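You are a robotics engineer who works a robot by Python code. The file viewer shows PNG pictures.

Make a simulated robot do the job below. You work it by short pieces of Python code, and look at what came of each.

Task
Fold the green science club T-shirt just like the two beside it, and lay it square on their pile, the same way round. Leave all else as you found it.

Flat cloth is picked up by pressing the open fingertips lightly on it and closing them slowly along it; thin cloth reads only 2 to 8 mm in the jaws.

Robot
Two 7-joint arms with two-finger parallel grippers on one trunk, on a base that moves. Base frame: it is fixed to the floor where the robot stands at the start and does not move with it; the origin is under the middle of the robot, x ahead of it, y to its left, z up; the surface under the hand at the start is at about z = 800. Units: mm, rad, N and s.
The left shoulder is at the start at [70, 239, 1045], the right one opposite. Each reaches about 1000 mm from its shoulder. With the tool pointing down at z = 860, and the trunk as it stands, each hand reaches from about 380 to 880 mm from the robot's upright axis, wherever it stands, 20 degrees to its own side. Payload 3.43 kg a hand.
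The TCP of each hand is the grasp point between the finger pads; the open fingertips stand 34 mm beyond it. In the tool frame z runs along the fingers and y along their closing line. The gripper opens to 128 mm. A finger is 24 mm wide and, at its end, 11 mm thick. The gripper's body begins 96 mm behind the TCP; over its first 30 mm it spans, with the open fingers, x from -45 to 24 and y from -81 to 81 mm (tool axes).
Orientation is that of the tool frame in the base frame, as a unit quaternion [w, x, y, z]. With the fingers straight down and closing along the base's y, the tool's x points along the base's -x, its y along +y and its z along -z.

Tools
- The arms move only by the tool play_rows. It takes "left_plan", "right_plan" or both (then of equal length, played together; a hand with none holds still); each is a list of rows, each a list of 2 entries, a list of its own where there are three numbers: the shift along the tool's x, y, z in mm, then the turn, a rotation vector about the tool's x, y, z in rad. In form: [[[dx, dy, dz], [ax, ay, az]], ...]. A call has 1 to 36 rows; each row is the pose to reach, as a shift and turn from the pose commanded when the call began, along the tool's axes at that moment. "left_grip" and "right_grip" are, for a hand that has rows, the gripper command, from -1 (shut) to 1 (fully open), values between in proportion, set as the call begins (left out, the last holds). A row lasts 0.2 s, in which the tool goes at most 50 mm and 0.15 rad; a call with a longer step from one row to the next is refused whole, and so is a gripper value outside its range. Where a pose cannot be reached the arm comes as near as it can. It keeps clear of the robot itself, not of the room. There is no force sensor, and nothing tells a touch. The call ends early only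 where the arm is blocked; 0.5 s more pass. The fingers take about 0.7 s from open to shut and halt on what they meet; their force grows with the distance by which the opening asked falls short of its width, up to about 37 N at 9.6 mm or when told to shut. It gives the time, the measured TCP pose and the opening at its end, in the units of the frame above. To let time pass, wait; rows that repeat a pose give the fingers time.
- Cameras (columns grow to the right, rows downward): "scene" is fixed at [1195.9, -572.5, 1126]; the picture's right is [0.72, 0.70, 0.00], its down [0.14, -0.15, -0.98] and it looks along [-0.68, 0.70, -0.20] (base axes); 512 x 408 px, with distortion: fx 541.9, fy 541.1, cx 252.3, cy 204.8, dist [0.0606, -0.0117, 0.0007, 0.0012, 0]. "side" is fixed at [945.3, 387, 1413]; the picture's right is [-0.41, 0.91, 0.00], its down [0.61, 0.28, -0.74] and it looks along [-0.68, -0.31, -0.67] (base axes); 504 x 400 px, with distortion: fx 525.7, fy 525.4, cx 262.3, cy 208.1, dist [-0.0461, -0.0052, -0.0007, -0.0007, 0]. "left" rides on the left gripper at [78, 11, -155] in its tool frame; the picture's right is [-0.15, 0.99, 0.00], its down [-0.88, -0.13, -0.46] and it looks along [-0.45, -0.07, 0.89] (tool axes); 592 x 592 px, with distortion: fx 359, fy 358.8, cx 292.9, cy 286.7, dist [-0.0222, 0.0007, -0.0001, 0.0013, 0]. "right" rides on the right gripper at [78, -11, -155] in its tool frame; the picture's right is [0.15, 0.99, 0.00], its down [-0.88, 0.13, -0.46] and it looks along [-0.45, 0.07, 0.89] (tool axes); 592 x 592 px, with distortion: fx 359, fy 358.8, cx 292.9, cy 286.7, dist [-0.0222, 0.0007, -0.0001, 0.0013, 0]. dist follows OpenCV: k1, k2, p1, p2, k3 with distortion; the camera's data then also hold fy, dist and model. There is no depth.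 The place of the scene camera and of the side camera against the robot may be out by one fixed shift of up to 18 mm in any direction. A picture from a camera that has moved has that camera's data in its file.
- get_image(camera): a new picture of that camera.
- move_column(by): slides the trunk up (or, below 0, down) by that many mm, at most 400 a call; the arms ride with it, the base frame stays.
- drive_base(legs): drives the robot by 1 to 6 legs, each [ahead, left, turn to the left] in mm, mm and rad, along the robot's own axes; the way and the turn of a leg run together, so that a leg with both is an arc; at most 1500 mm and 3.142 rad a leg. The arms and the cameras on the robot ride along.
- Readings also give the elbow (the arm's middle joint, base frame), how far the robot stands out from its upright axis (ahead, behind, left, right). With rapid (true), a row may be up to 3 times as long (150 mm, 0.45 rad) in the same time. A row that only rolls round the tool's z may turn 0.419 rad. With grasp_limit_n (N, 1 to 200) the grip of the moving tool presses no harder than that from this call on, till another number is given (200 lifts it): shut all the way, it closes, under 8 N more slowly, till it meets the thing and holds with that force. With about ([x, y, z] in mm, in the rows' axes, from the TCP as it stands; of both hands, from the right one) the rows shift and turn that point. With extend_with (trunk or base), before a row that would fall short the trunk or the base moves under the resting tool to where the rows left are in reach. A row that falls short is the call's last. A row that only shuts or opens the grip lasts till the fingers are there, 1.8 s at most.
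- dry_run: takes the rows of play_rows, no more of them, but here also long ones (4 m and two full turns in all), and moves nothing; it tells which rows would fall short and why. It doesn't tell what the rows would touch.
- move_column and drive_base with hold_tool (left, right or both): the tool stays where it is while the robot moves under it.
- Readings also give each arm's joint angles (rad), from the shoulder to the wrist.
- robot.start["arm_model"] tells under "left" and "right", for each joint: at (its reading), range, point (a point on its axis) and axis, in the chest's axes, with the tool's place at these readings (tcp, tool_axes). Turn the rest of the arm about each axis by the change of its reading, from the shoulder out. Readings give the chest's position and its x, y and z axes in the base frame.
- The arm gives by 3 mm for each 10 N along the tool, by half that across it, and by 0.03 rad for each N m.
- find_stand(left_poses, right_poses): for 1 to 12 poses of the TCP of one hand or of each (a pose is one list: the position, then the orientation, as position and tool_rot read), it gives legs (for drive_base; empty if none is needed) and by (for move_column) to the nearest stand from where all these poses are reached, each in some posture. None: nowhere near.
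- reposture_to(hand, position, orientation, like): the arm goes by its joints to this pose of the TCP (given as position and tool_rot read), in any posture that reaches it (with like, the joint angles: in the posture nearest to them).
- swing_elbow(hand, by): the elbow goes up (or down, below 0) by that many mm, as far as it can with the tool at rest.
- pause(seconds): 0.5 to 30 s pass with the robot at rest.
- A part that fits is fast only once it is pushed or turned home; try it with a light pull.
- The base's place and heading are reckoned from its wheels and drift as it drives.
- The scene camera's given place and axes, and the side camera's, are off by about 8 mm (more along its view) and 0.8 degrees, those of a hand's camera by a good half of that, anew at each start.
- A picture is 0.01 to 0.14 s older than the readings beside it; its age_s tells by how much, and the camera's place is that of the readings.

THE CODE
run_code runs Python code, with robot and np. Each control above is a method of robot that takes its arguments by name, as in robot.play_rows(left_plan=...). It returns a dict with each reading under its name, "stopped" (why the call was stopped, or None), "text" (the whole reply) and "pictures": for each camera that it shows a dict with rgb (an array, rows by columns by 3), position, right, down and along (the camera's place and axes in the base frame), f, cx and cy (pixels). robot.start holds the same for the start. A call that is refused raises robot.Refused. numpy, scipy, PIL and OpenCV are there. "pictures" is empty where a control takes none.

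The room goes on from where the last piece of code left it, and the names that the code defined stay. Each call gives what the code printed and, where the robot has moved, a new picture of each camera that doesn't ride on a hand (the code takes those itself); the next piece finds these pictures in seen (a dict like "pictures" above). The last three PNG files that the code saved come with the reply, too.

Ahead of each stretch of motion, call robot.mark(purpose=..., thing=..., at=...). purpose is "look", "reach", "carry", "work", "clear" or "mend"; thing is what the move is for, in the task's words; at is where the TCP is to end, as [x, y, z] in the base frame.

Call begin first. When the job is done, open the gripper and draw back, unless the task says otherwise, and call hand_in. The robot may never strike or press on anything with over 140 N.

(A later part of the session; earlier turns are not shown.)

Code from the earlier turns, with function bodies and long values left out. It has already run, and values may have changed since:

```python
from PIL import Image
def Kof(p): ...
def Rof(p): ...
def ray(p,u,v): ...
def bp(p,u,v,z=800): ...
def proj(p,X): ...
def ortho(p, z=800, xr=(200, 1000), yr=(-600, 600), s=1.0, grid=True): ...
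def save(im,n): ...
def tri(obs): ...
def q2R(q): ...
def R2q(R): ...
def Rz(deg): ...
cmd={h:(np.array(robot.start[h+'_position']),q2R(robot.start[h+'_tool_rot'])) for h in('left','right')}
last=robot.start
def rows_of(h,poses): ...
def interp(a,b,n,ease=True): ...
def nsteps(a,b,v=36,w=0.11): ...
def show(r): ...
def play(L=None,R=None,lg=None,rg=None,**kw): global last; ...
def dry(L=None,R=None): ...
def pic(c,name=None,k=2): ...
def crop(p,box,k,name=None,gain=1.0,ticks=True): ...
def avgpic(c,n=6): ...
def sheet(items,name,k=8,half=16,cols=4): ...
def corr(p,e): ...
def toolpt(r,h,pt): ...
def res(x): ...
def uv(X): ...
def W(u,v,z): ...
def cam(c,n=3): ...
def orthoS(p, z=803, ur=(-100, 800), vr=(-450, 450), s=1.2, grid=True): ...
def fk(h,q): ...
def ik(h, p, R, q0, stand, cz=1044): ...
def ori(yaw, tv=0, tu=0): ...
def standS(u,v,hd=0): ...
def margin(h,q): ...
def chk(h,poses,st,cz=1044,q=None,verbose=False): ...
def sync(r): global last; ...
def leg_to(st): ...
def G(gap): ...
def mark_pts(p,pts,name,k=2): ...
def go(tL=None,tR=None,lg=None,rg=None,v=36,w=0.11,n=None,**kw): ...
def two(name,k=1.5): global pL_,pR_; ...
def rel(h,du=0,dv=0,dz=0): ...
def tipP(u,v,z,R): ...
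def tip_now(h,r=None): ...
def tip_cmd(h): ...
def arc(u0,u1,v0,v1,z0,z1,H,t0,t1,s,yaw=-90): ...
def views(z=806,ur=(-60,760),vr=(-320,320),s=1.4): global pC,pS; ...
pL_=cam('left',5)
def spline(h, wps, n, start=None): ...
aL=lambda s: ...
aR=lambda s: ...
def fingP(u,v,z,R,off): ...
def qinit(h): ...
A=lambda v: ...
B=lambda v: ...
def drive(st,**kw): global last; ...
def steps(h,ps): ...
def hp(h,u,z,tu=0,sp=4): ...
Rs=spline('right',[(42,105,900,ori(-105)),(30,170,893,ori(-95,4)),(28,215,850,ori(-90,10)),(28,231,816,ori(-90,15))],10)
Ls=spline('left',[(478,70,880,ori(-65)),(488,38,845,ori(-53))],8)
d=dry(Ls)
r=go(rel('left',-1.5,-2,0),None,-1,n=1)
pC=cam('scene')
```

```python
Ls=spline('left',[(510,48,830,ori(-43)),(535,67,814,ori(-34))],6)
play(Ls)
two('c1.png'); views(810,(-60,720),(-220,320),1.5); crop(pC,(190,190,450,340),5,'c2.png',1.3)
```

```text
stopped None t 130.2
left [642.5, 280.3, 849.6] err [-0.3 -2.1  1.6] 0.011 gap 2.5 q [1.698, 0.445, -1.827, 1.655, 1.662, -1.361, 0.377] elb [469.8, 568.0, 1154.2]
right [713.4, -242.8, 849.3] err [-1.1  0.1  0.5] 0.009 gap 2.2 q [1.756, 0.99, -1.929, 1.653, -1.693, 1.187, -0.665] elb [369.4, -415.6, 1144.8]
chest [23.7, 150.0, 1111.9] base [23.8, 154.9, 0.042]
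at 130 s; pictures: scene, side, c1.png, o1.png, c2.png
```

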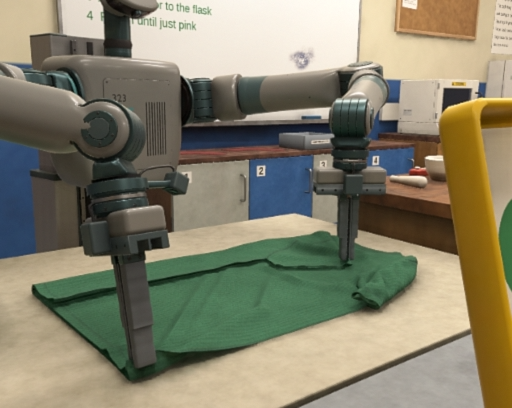

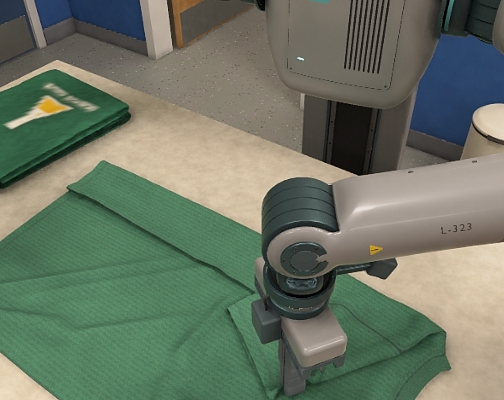

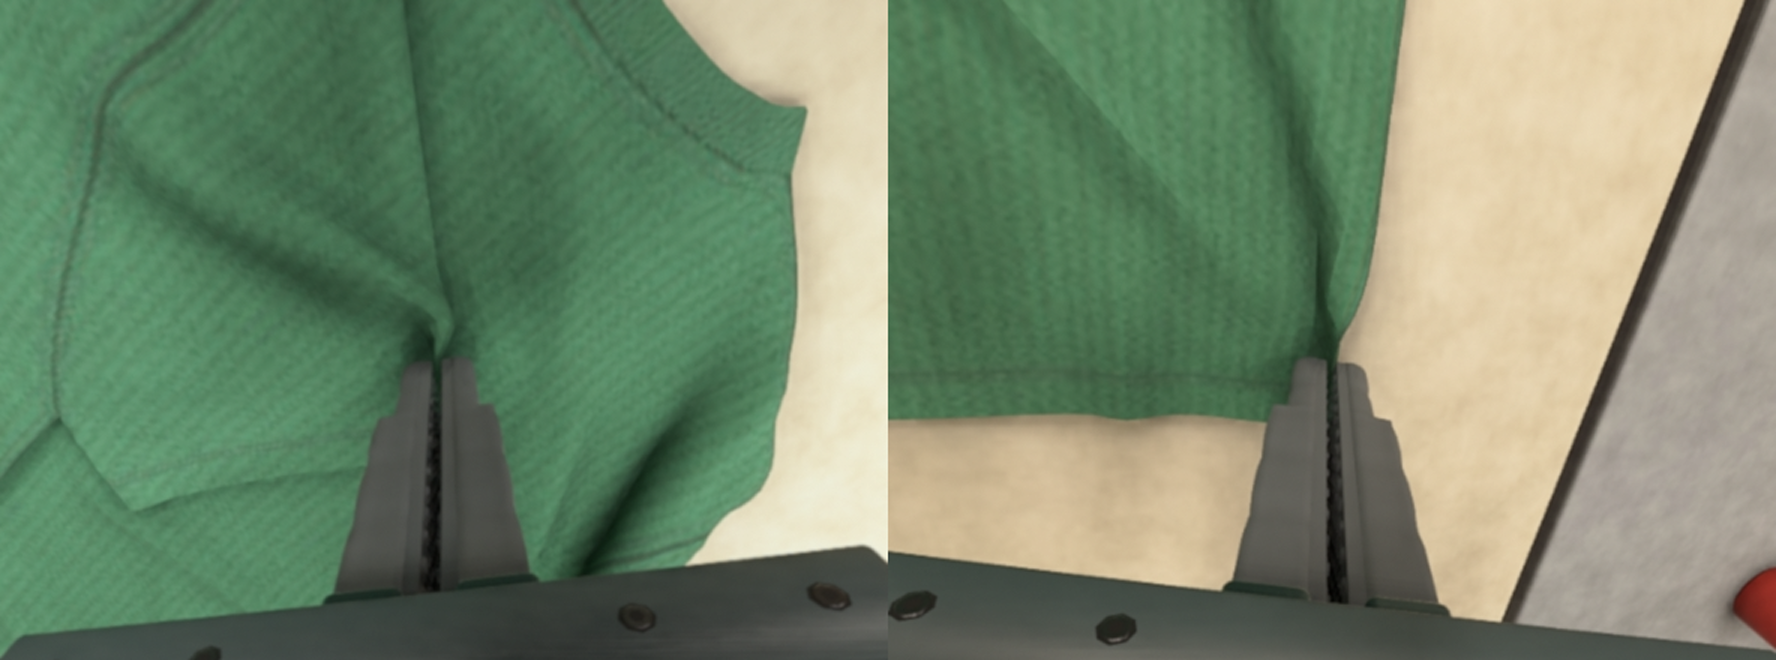

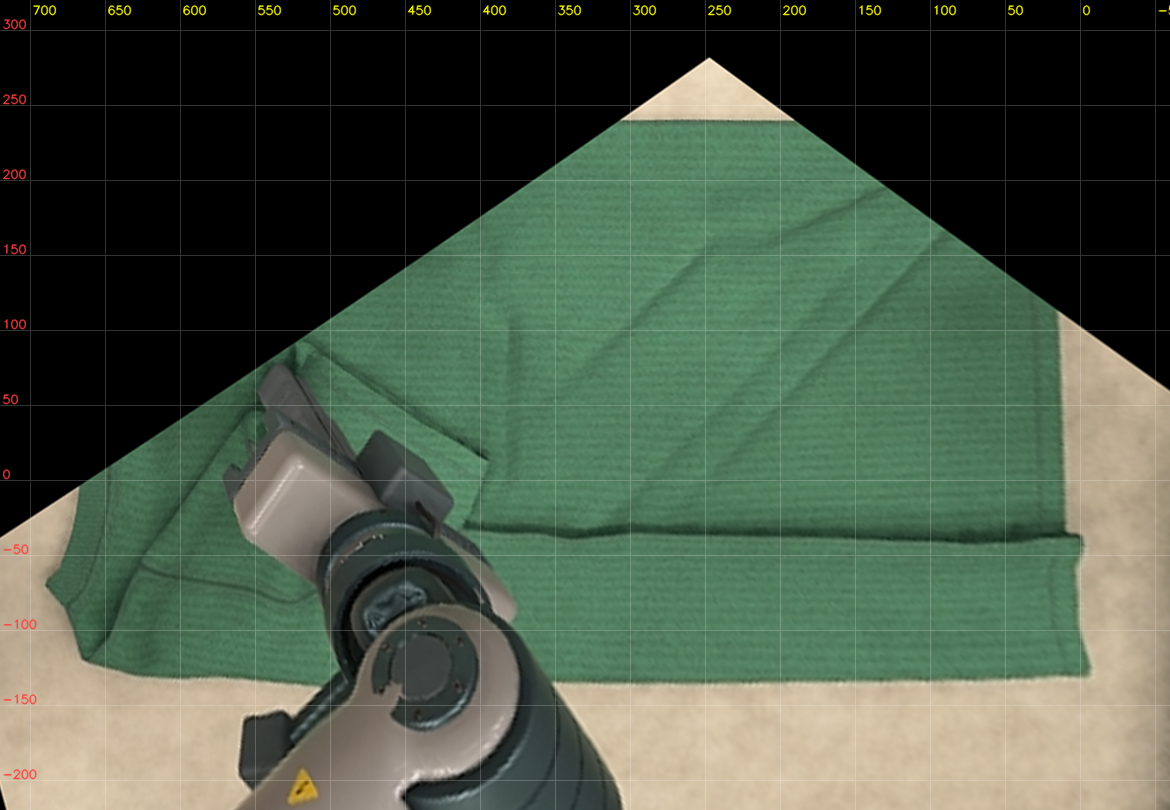

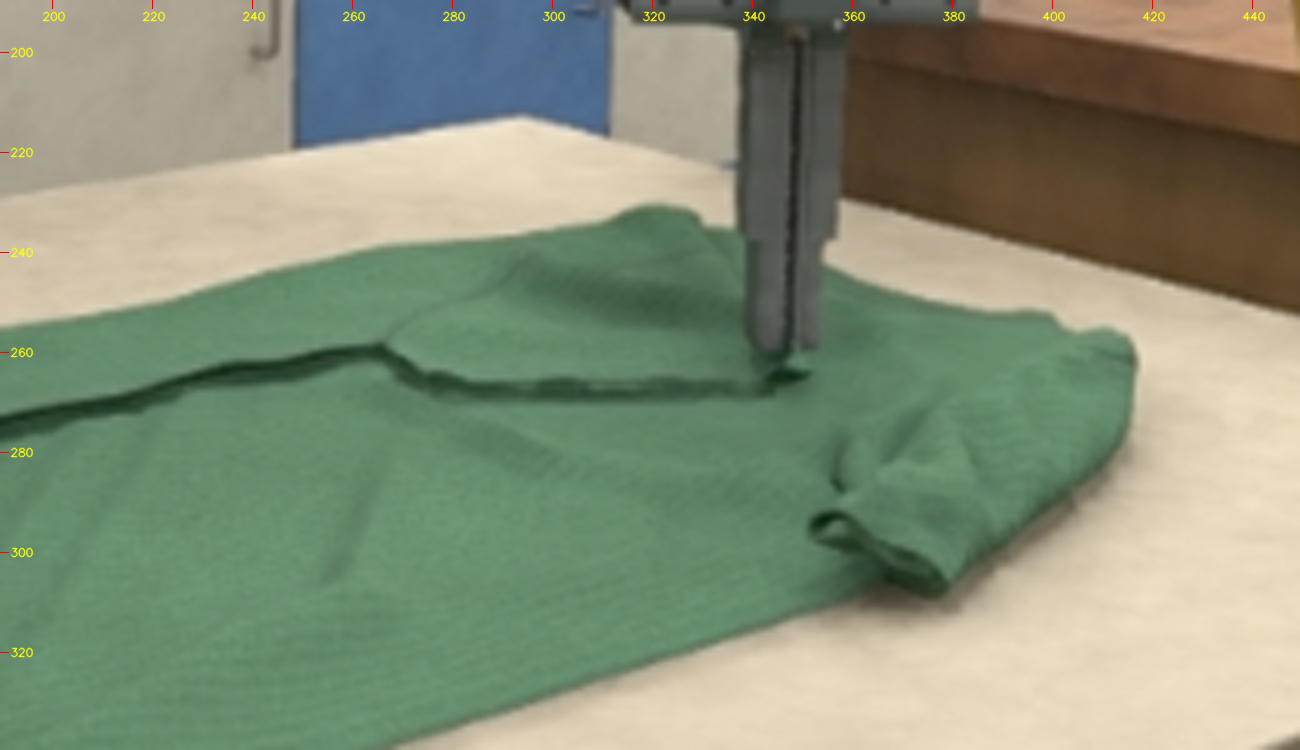

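```python
Ls=[tipP(535,67,814,ori(-34)),tipP(536,68,818,ori(-34)),tipP(538,66,850,ori(-34))]
play(Ls,lg=G(26))
two('c0.png')
Ls=spline('left',[(570,-30,858,ori(-45)),(588,-103,835,ori(-60)),(594,-104,810,ori(-60))],7)+[tipP(u,-104,z,ori(-60)) for u,z in((608,808),(624,807),(640,807),(656,807),(668,812),(672,840),(640,-0+880))]
Ls[-1]=tipP(655,-85,875,ori(-64))
print(steps('left',Ls)); d=dry(Ls)
if 'every row' in d['text']:
    robot.mark(purpose='mend',thing='near shoulder of the green T-shirt',at=W(668,-104,846).tolist())
    play(Ls,lg=G(2))
    two('c1.png'); pC=cam('scene'); crop(pC,(190,190,450,340),5,'c2.png',1.3)
```

```text
stopped None t 131.9
left [641.9, 285.4, 885.8] err [-0.4 -0.1  1.8] 0.013 gap 26.4 q [1.752, 0.457, -1.81, 1.653, 1.723, -1.398, 0.356] elb [462.7, 575.7, 1174.8]
right [713.7, -242.9, 849.2] err [-0.8  0.   0.4] 0.009 gap 2.2 q [1.756, 0.99, -1.929, 1.651, -1.693, 1.187, -0.665] elb [372.8, -414.5, 1149.3]
chest [23.8, 150.1, 1111.9] base [23.8, 154.9, 0.042]
(np.float64(43.3), 0.107)
every row is in reach
stopped None t 135.9
left [513.2, 424.6, 909.4] err [ 1.2 -0.7  0.4] 0.012 gap 0.0 q [1.854, 0.899, -1.831, 2.138, 1.696, -1.442, -0.124] elb [345.7, 723.7, 1184.9]
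right [714.3, -241.7, 850.5] err [-0.2  1.2  1.7] 0.009 gap 2.2 q [1.754, 0.988, -1.929, 1.649, -1.691, 1.187, -0.665] elb [372.8, -414.5, 1149.3]
chest [23.3, 152.5, 1111.7] base [23.8, 154.9, 0.042]
at 136 s; pictures: scene, side, c0.png, c1.png, c2.png
```

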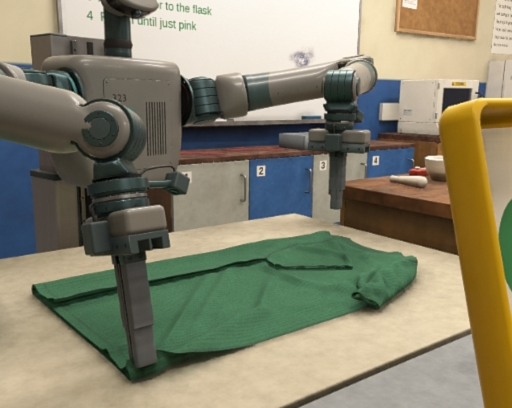

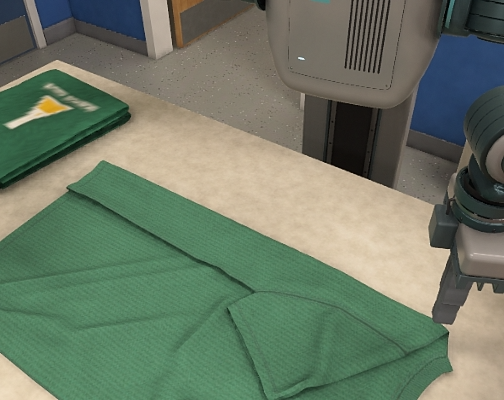

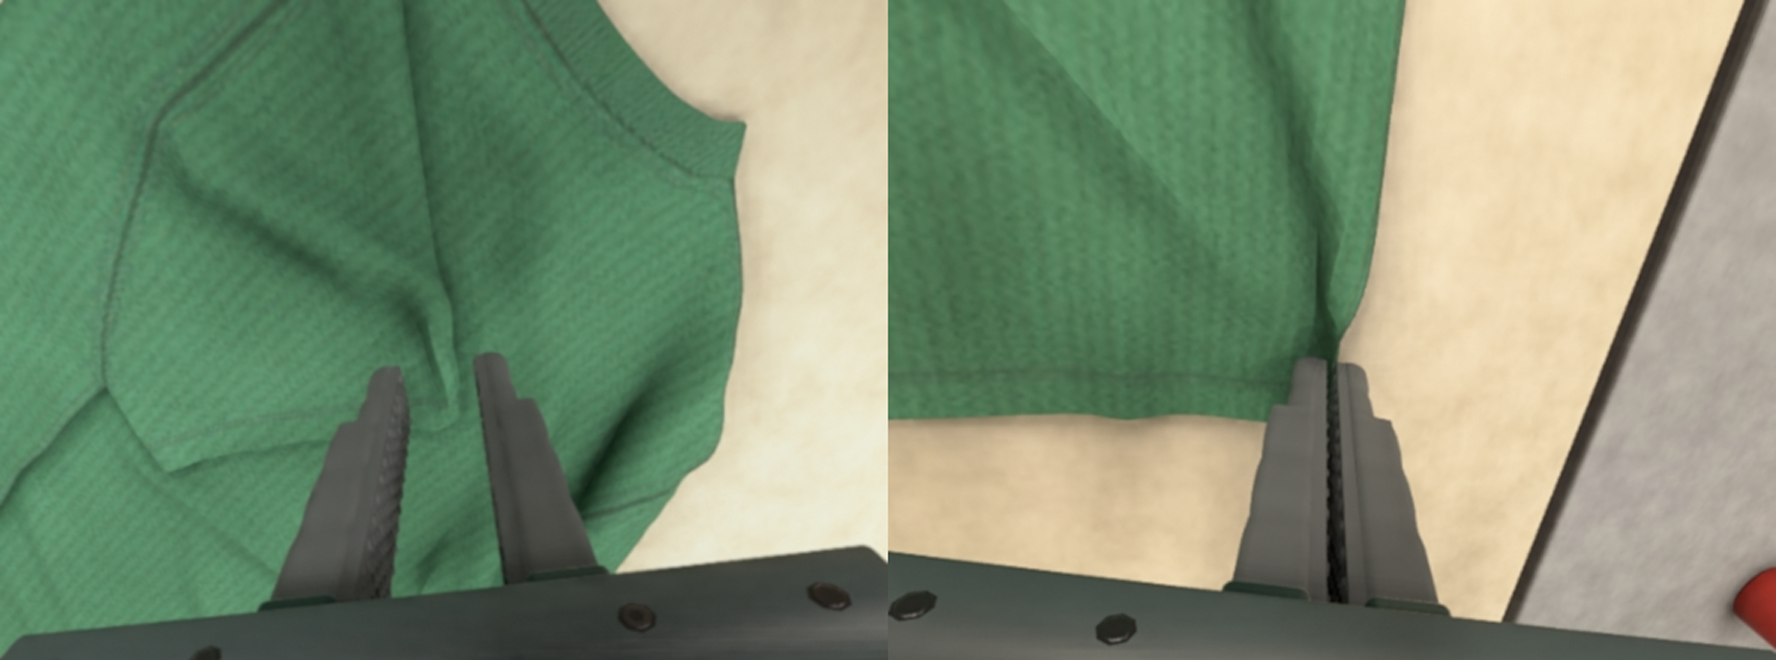

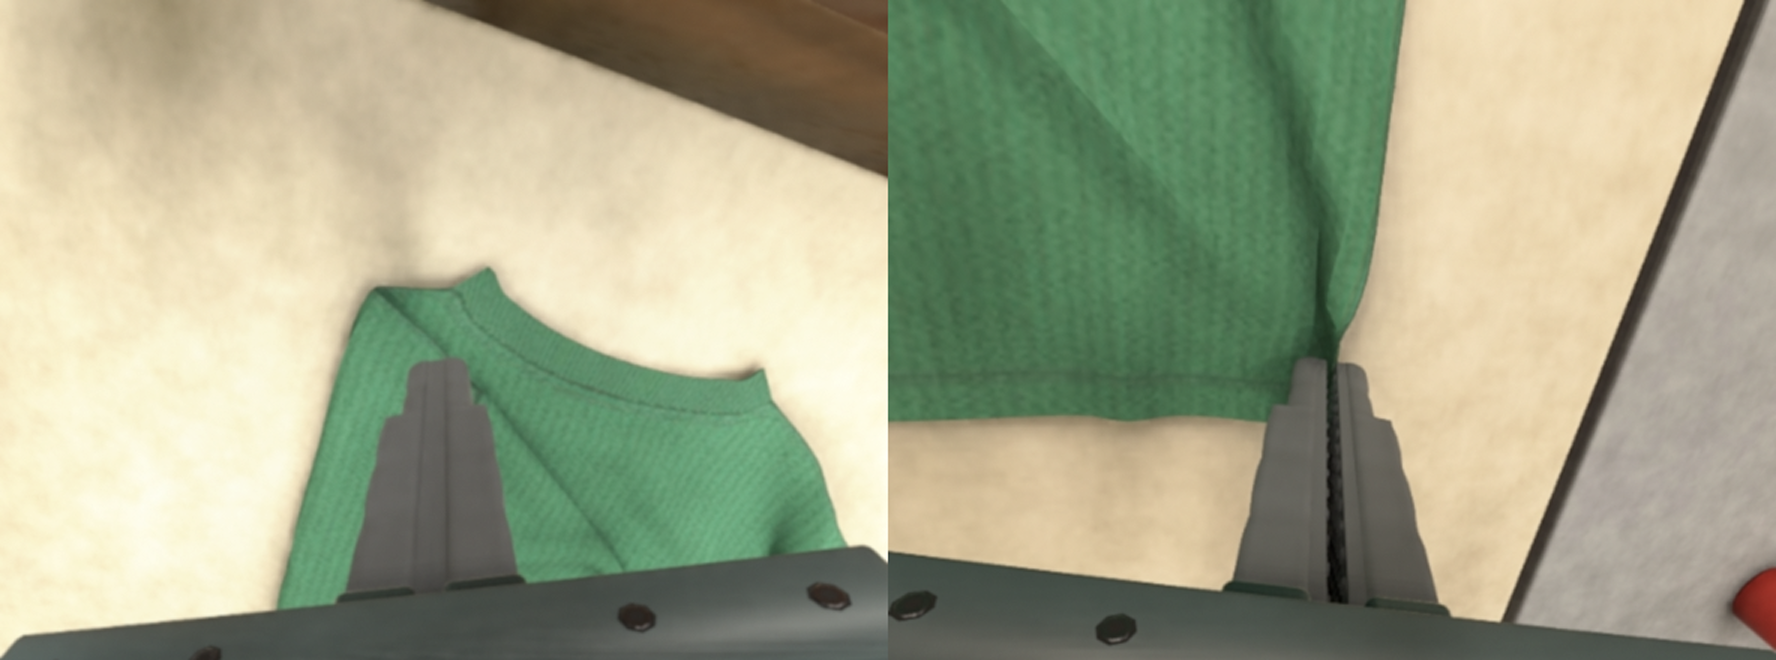

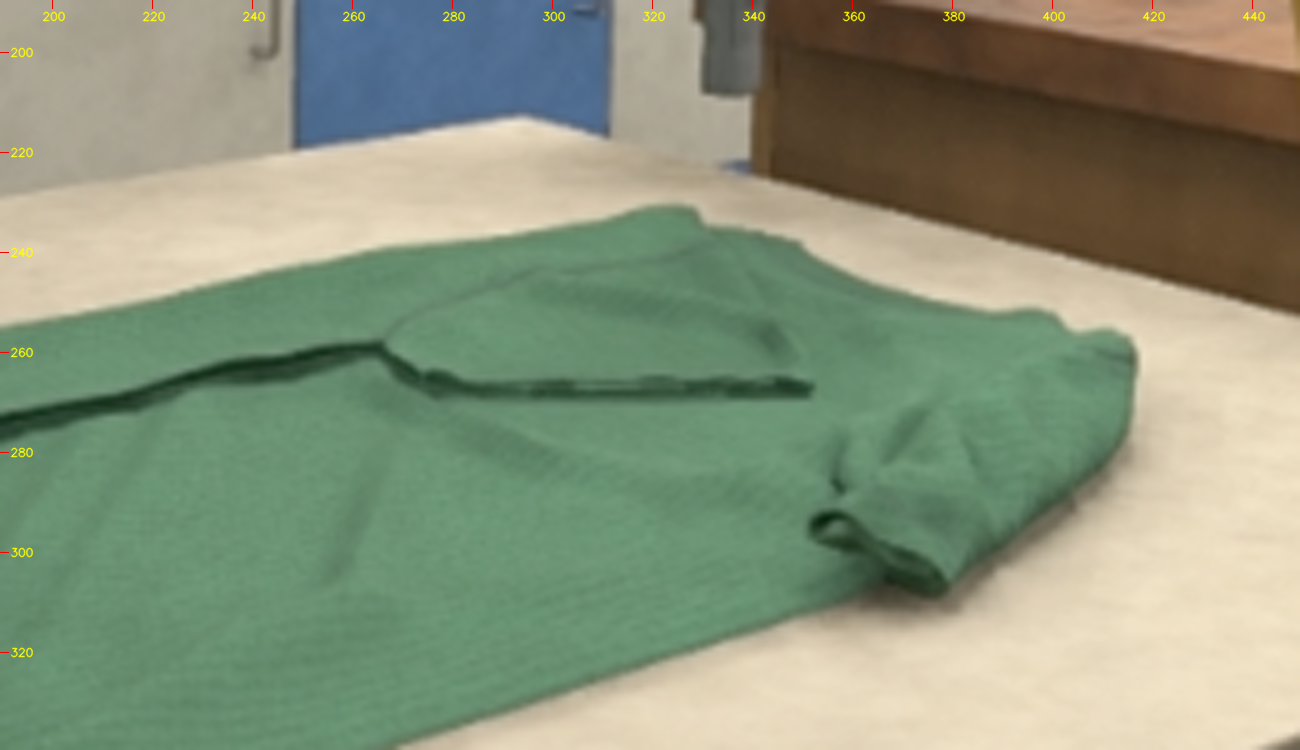

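```python
robot.mark(purpose='mend',thing='far sleeve of the green T-shirt',at=W(395,235,880).tolist())
b0=last['robot x, y, heading']; offL=np.array(last['left_position'])-cmd['left'][0]
r=drive(standS(283,-518,-8),hold_tool='right')
cmd['left']=(np.array(r['left_position'])-[0,0,1.0],Rz(np.degrees(r['robot x, y, heading'][2]-b0[2]))*cmd['left'][1])
print(tip_now('left'),tip_now('right'))
Ls=spline('left',[(440,150,905,ori(-95)),(405,232,890,ori(-100))],8)
d=dry(Ls)
if 'every row' in d['text']:
    play(Ls,lg=G(40))
    two('c1.png'); pL_=cam('left',5); pC=cam('scene',5); crop(pC,(320,230,440,330),9,'c2.png',1.3)
    save(orthoS(pL_,815,(300,600),(80,380),3),'o1.png')
```

```text
stopped None t 139.4
left [577.6, 217.7, 908.0] err [  65.6 -207.6   -1. ] 0.352 gap 0.0 q [1.854, 0.899, -1.831, 2.14, 1.695, -1.44, -0.122] elb [519.0, 551.7, 1184.7]
right [714.3, -240.8, 849.5] err [-0.2  2.1  0.7] 0.004 gap 2.2 q [1.677, 0.431, -1.854, 1.346, -1.616, 1.169, -0.757] elb [353.3, -384.1, 1148.6]
chest [25.4, 123.1, 1111.4] base [17.3, 127.6, -0.299]
[460.4  13.1 874. ] [ 30.1 230.5 816.7]
every row is in reach
stopped None t 142.1
left [784.3, 124.9, 926.4] err [-0.4 -2.7  2.4] 0.013 gap 39.9 q [1.763, 0.522, -1.78, 1.274, 1.759, -1.506, -0.892] elb [577.0, 401.2, 1177.1]
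right [714.1, -241.2, 849.3] err [-0.4  1.7  0.5] 0.006 gap 2.2 q [1.677, 0.433, -1.855, 1.351, -1.618, 1.168, -0.754] elb [354.7, -385.4, 1144.2]
chest [24.8, 123.3, 1111.7] base [17.3, 127.7, -0.299]
at 142 s; pictures: scene, side, c1.png, c2.png, o1.png
```

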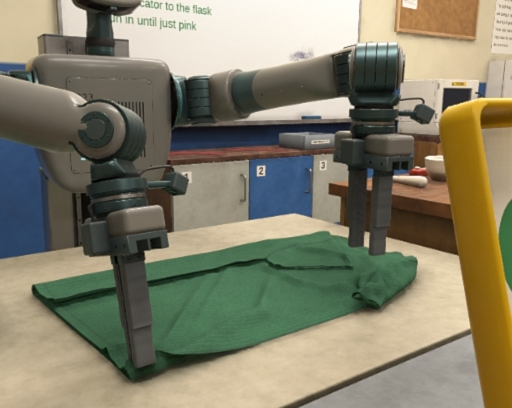

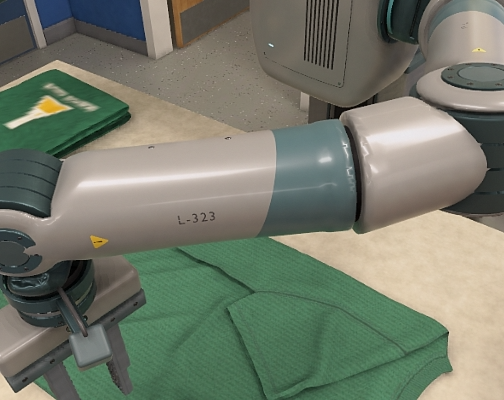

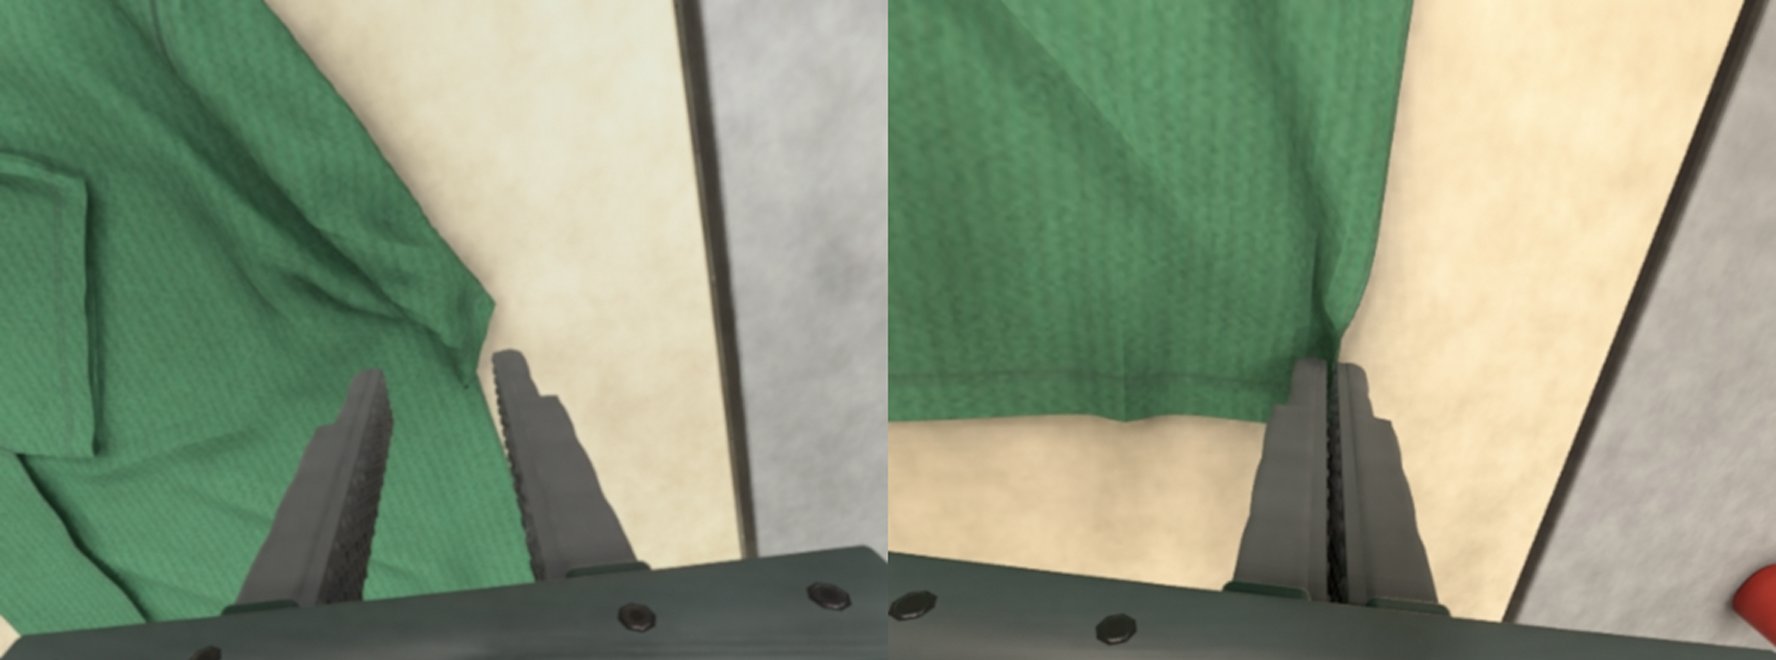

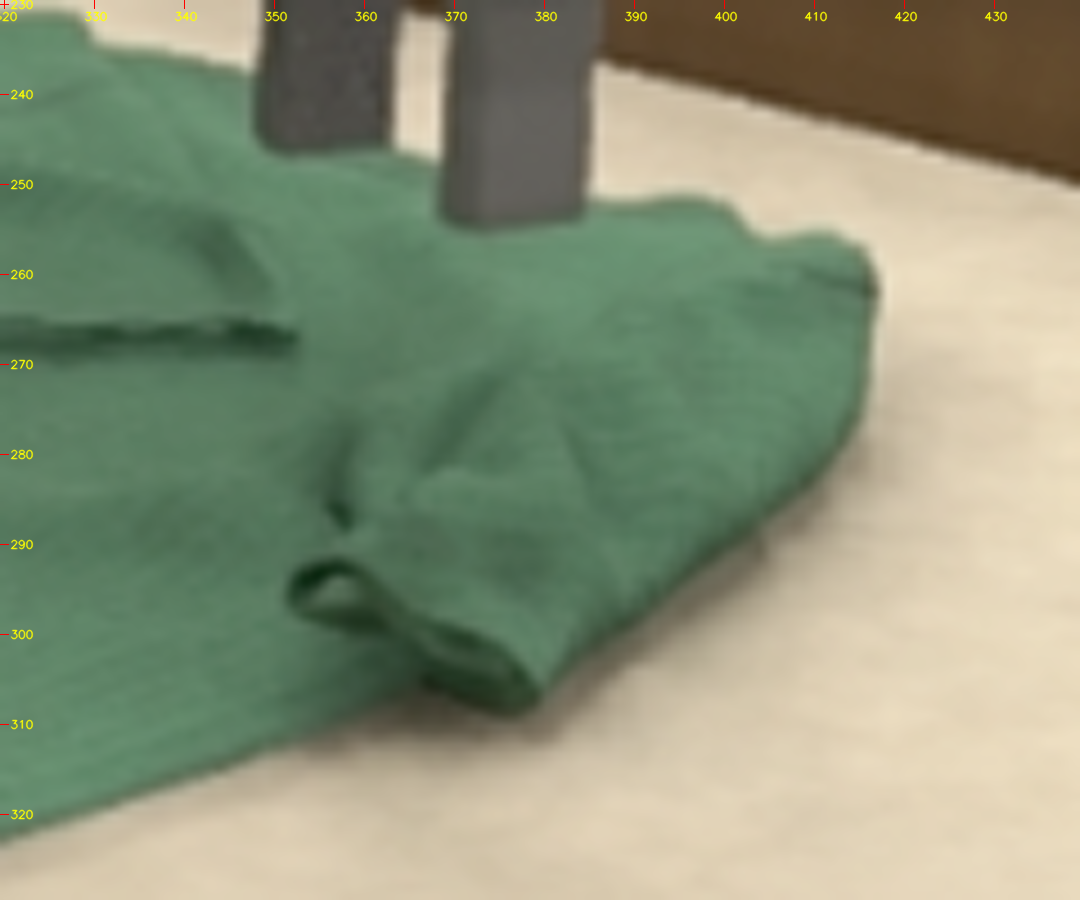

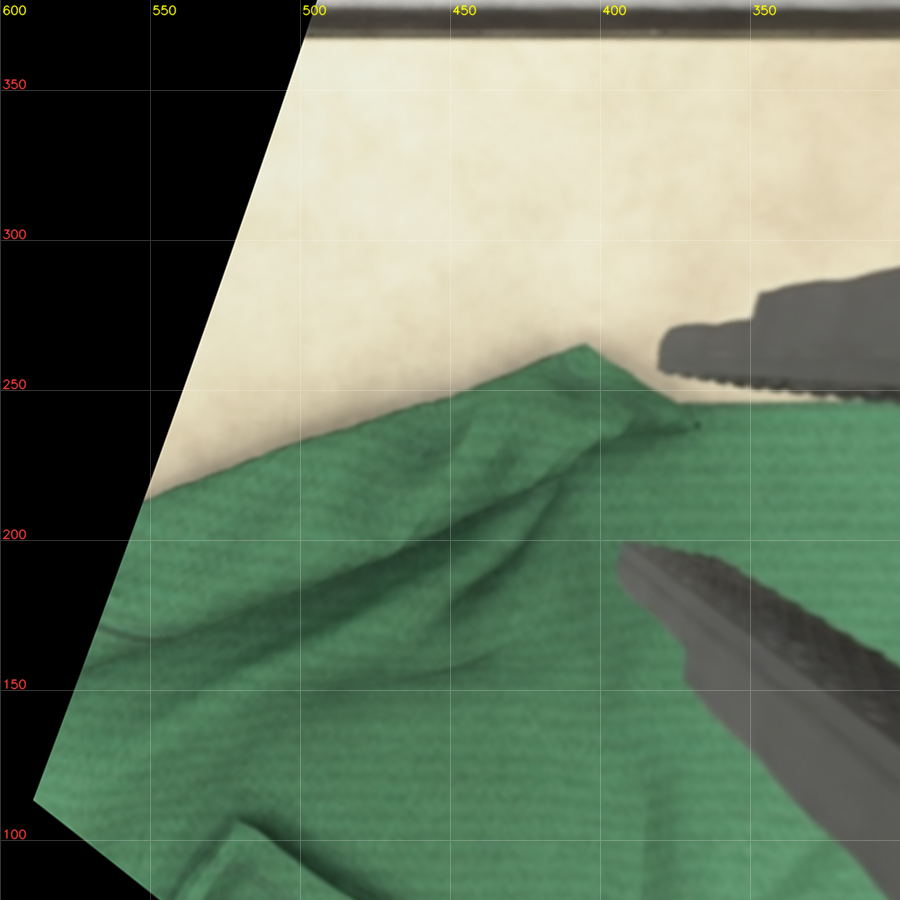

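```python
crop(pL_,(60,0,360,290),4,'c1.png',1.2)
for nm,a,b in (('end A',(311,258),(352,295)),('end B',(330,201),(379.5,307))):
    X,e=tri([(pL_,*a),(pC,*b)]); print(nm,uv(X).round(1),X[2].round(1),e)
for z in (805,815,825): print(z,uv(bp(pC,417,262,z)).round())
im=Image.open('c0.png').crop((440,150,888,660)).resize((896,1020),Image.LANCZOS); im.save('c3.png')
```

```text
end A [370.5 237.6] 827.2 [array([-1.7,  2.6]), array([1.5, 0.6])]
end B [403.  264.2] 809.7 [array([-1.8,  2.5]), array([1.5, 0.3])]
805 [658. 140.]
815 [630. 160.]
825 [602. 180.]
at 142 s; pictures: c1.png, c3.png
```

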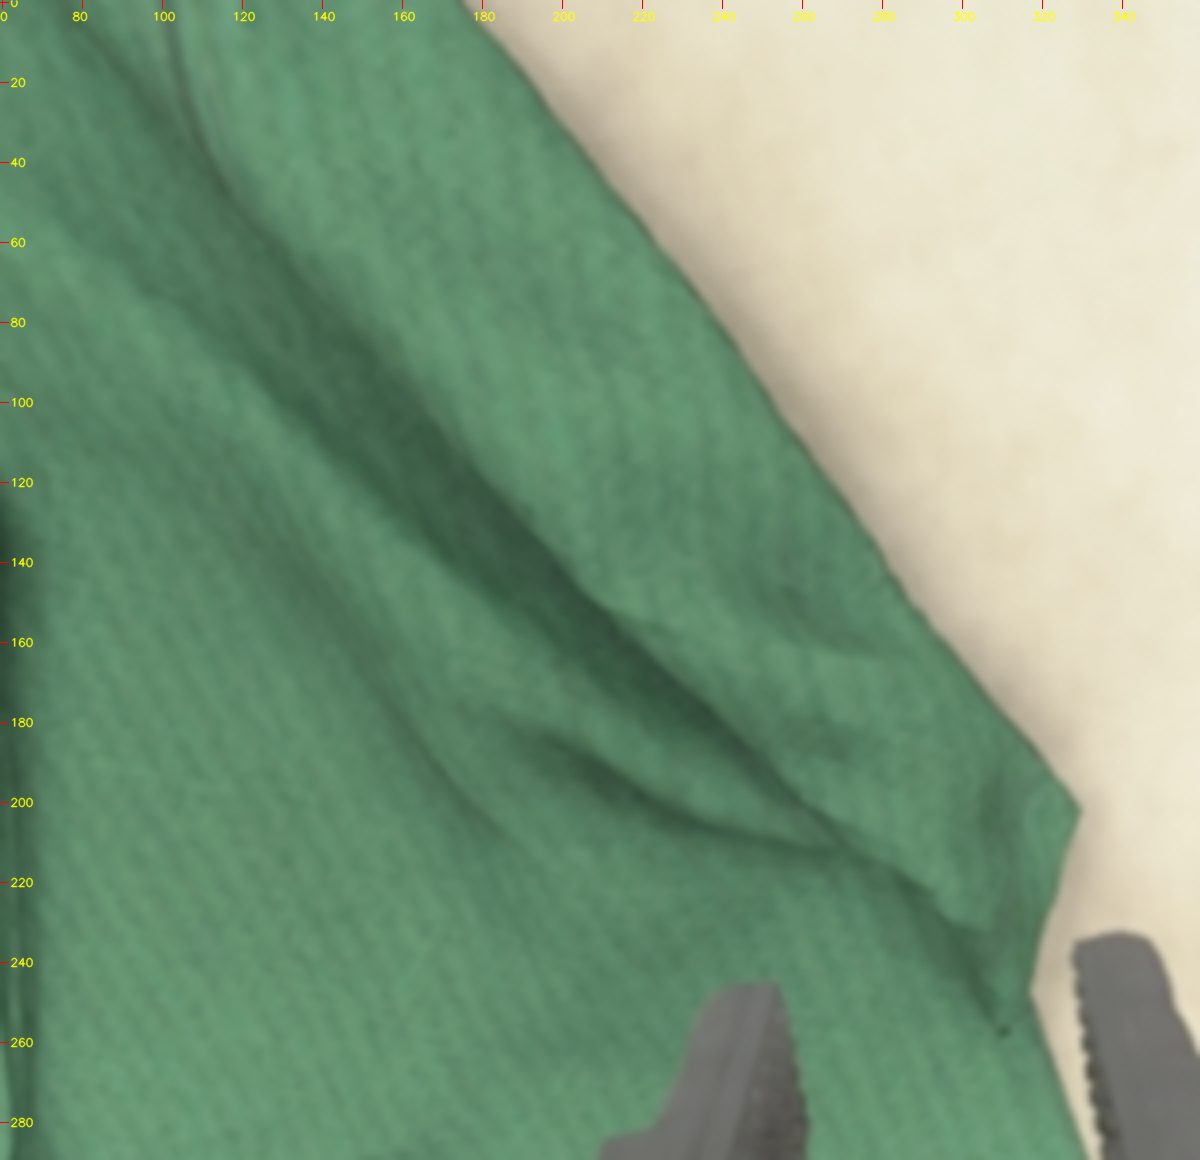

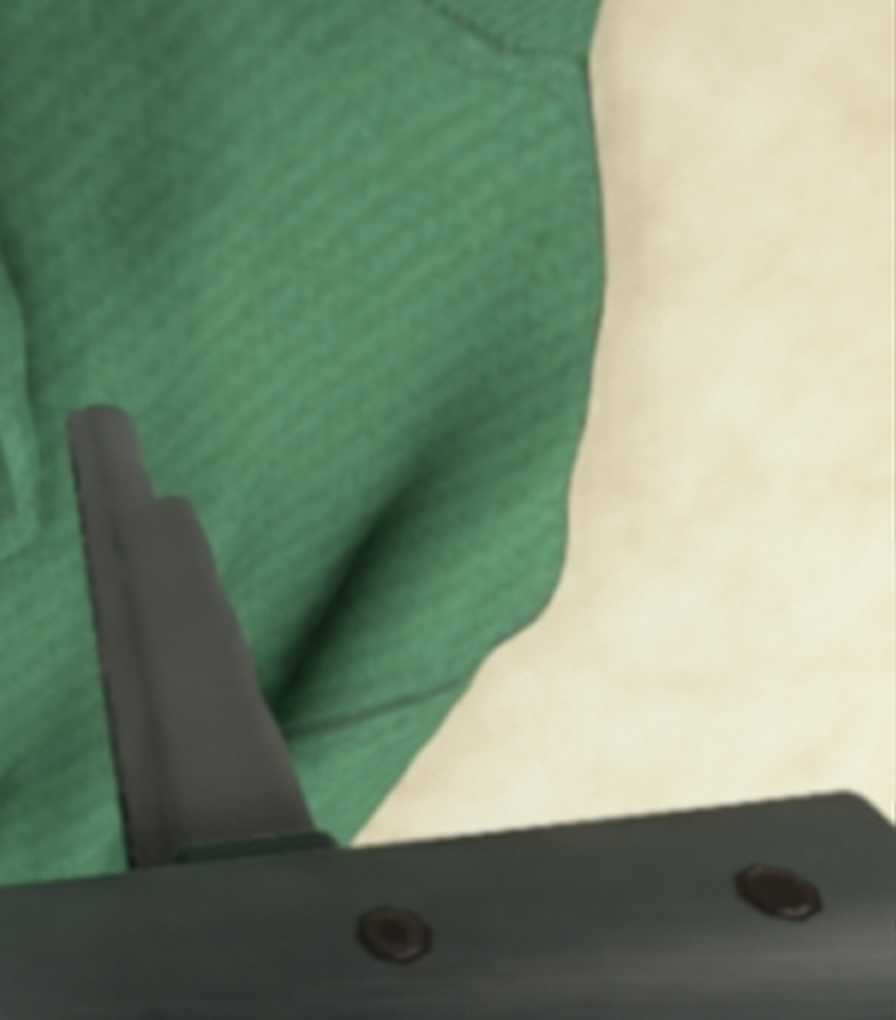

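```python
Ls=spline('left',[(432,165,865,ori(-92)),(446,140,830,ori(-84)),(450,146,809,ori(-80))],6)
Ls+=[tipP(u,v,z,ori(y,t)) for u,v,z,y,t in ((453,164,807,-78,0),(457,186,806,-76,0),(462,208,806,-74,0),(468,230,806,-72,0),(476,252,805.5,-70,0),(485,273,805,-68,0),(495,293,805,-66,2),(506,312,805,-64,4),(518,330,805,-62,6),(530,346,805,-60,8),(534,350,830,-62,8),(535,340,865,-69,6))]
print(steps('left',Ls)); d=dry(Ls)
if 'every row' in d['text']:
    play(Ls[:12],lg=G(2))
    two('c1.png'); pC=cam('scene'); crop(pC,(250,200,470,350),5,'c2.png',1.3)
```

```text
(np.float64(36.2), 0.127)
every row is in reach
stopped None t 145.1
left [838.6, 196.9, 841.0] err [ 0.5 -3.1  2. ] 0.015 gap 0.0 q [1.649, 0.567, -1.833, 1.091, 1.74, -1.4, -0.559] elb [580.6, 419.1, 1131.0]
right [714.1, -240.8, 849.4] err [-0.4  2.1  0.6] 0.004 gap 2.2 q [1.682, 0.433, -1.854, 1.351, -1.616, 1.171, -0.754] elb [356.3, -388.2, 1145.1]
chest [24.9, 123.3, 1108.9] base [17.3, 127.7, -0.299]
at 145 s; pictures: scene, side, c1.png, c2.png
```

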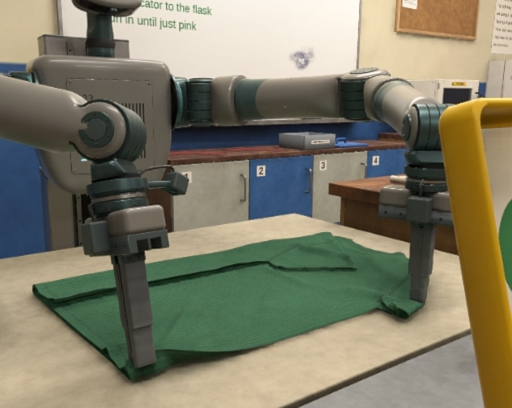

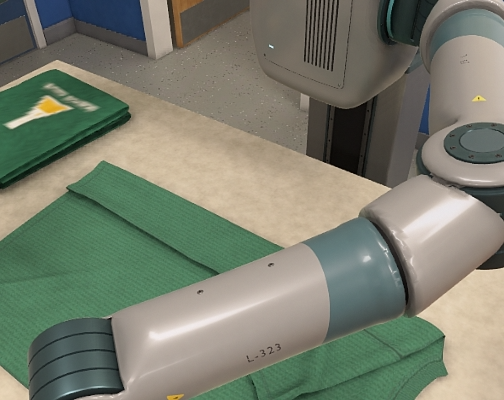

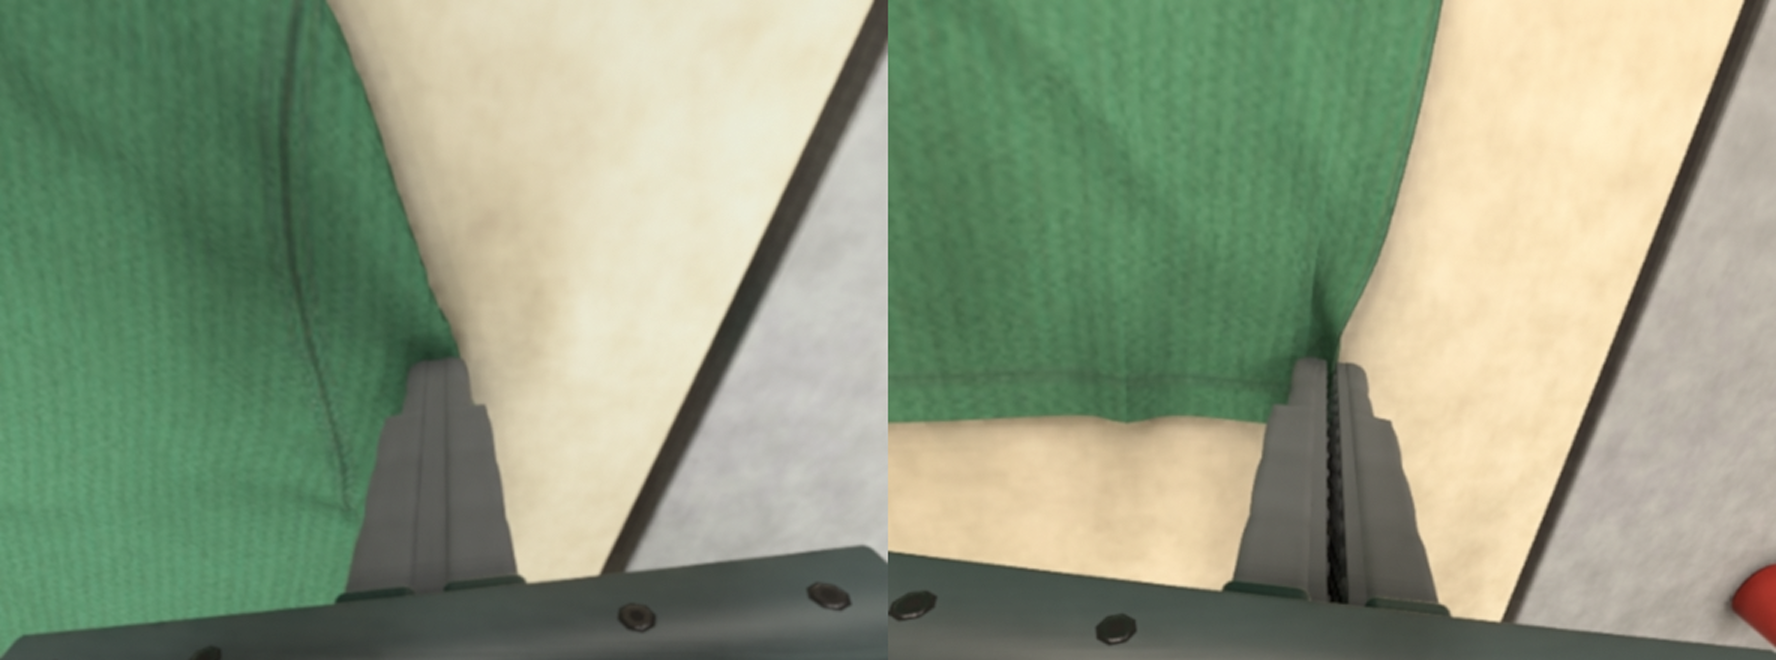

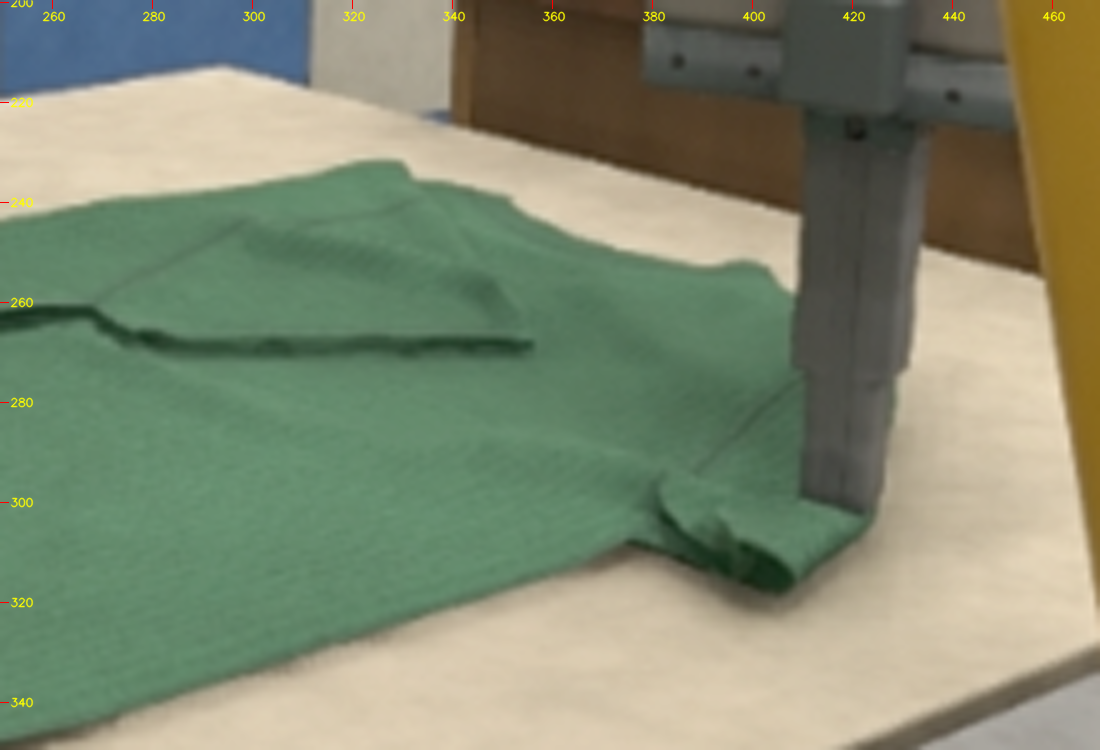

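```python
Ls=spline('left',[(474,256,835,ori(-74)),(430,275,880,ori(-85))],4)
play(Ls,lg=G(40))
pL_=cam('left',5); pC=cam('scene',5); crop(pC,(350,240,460,330),10,'c2.png',1.3); crop(pL_,(100,0,400,330),3,'c1.png',1.2)
save(orthoS(pL_,808,(330,630),(80,380),3),'o1.png')
```

```text
stopped None t 146.6
left [829.9, 141.6, 916.3] err [-1.3 -3.8  2.3] 0.014 gap 40.2 q [1.73, 0.473, -1.789, 1.054, 1.766, -1.511, -0.798] elb [581.0, 378.2, 1169.4]
right [714.2, -240.8, 849.2] err [-0.3  2.1  0.4] 0.004 gap 2.2 q [1.677, 0.433, -1.855, 1.351, -1.62, 1.168, -0.752] elb [357.1, -386.0, 1145.3]
chest [25.5, 123.7, 1112.3] base [17.3, 127.7, -0.299]
at 147 s; pictures: scene, side, c2.png, c1.png, o1.png
```

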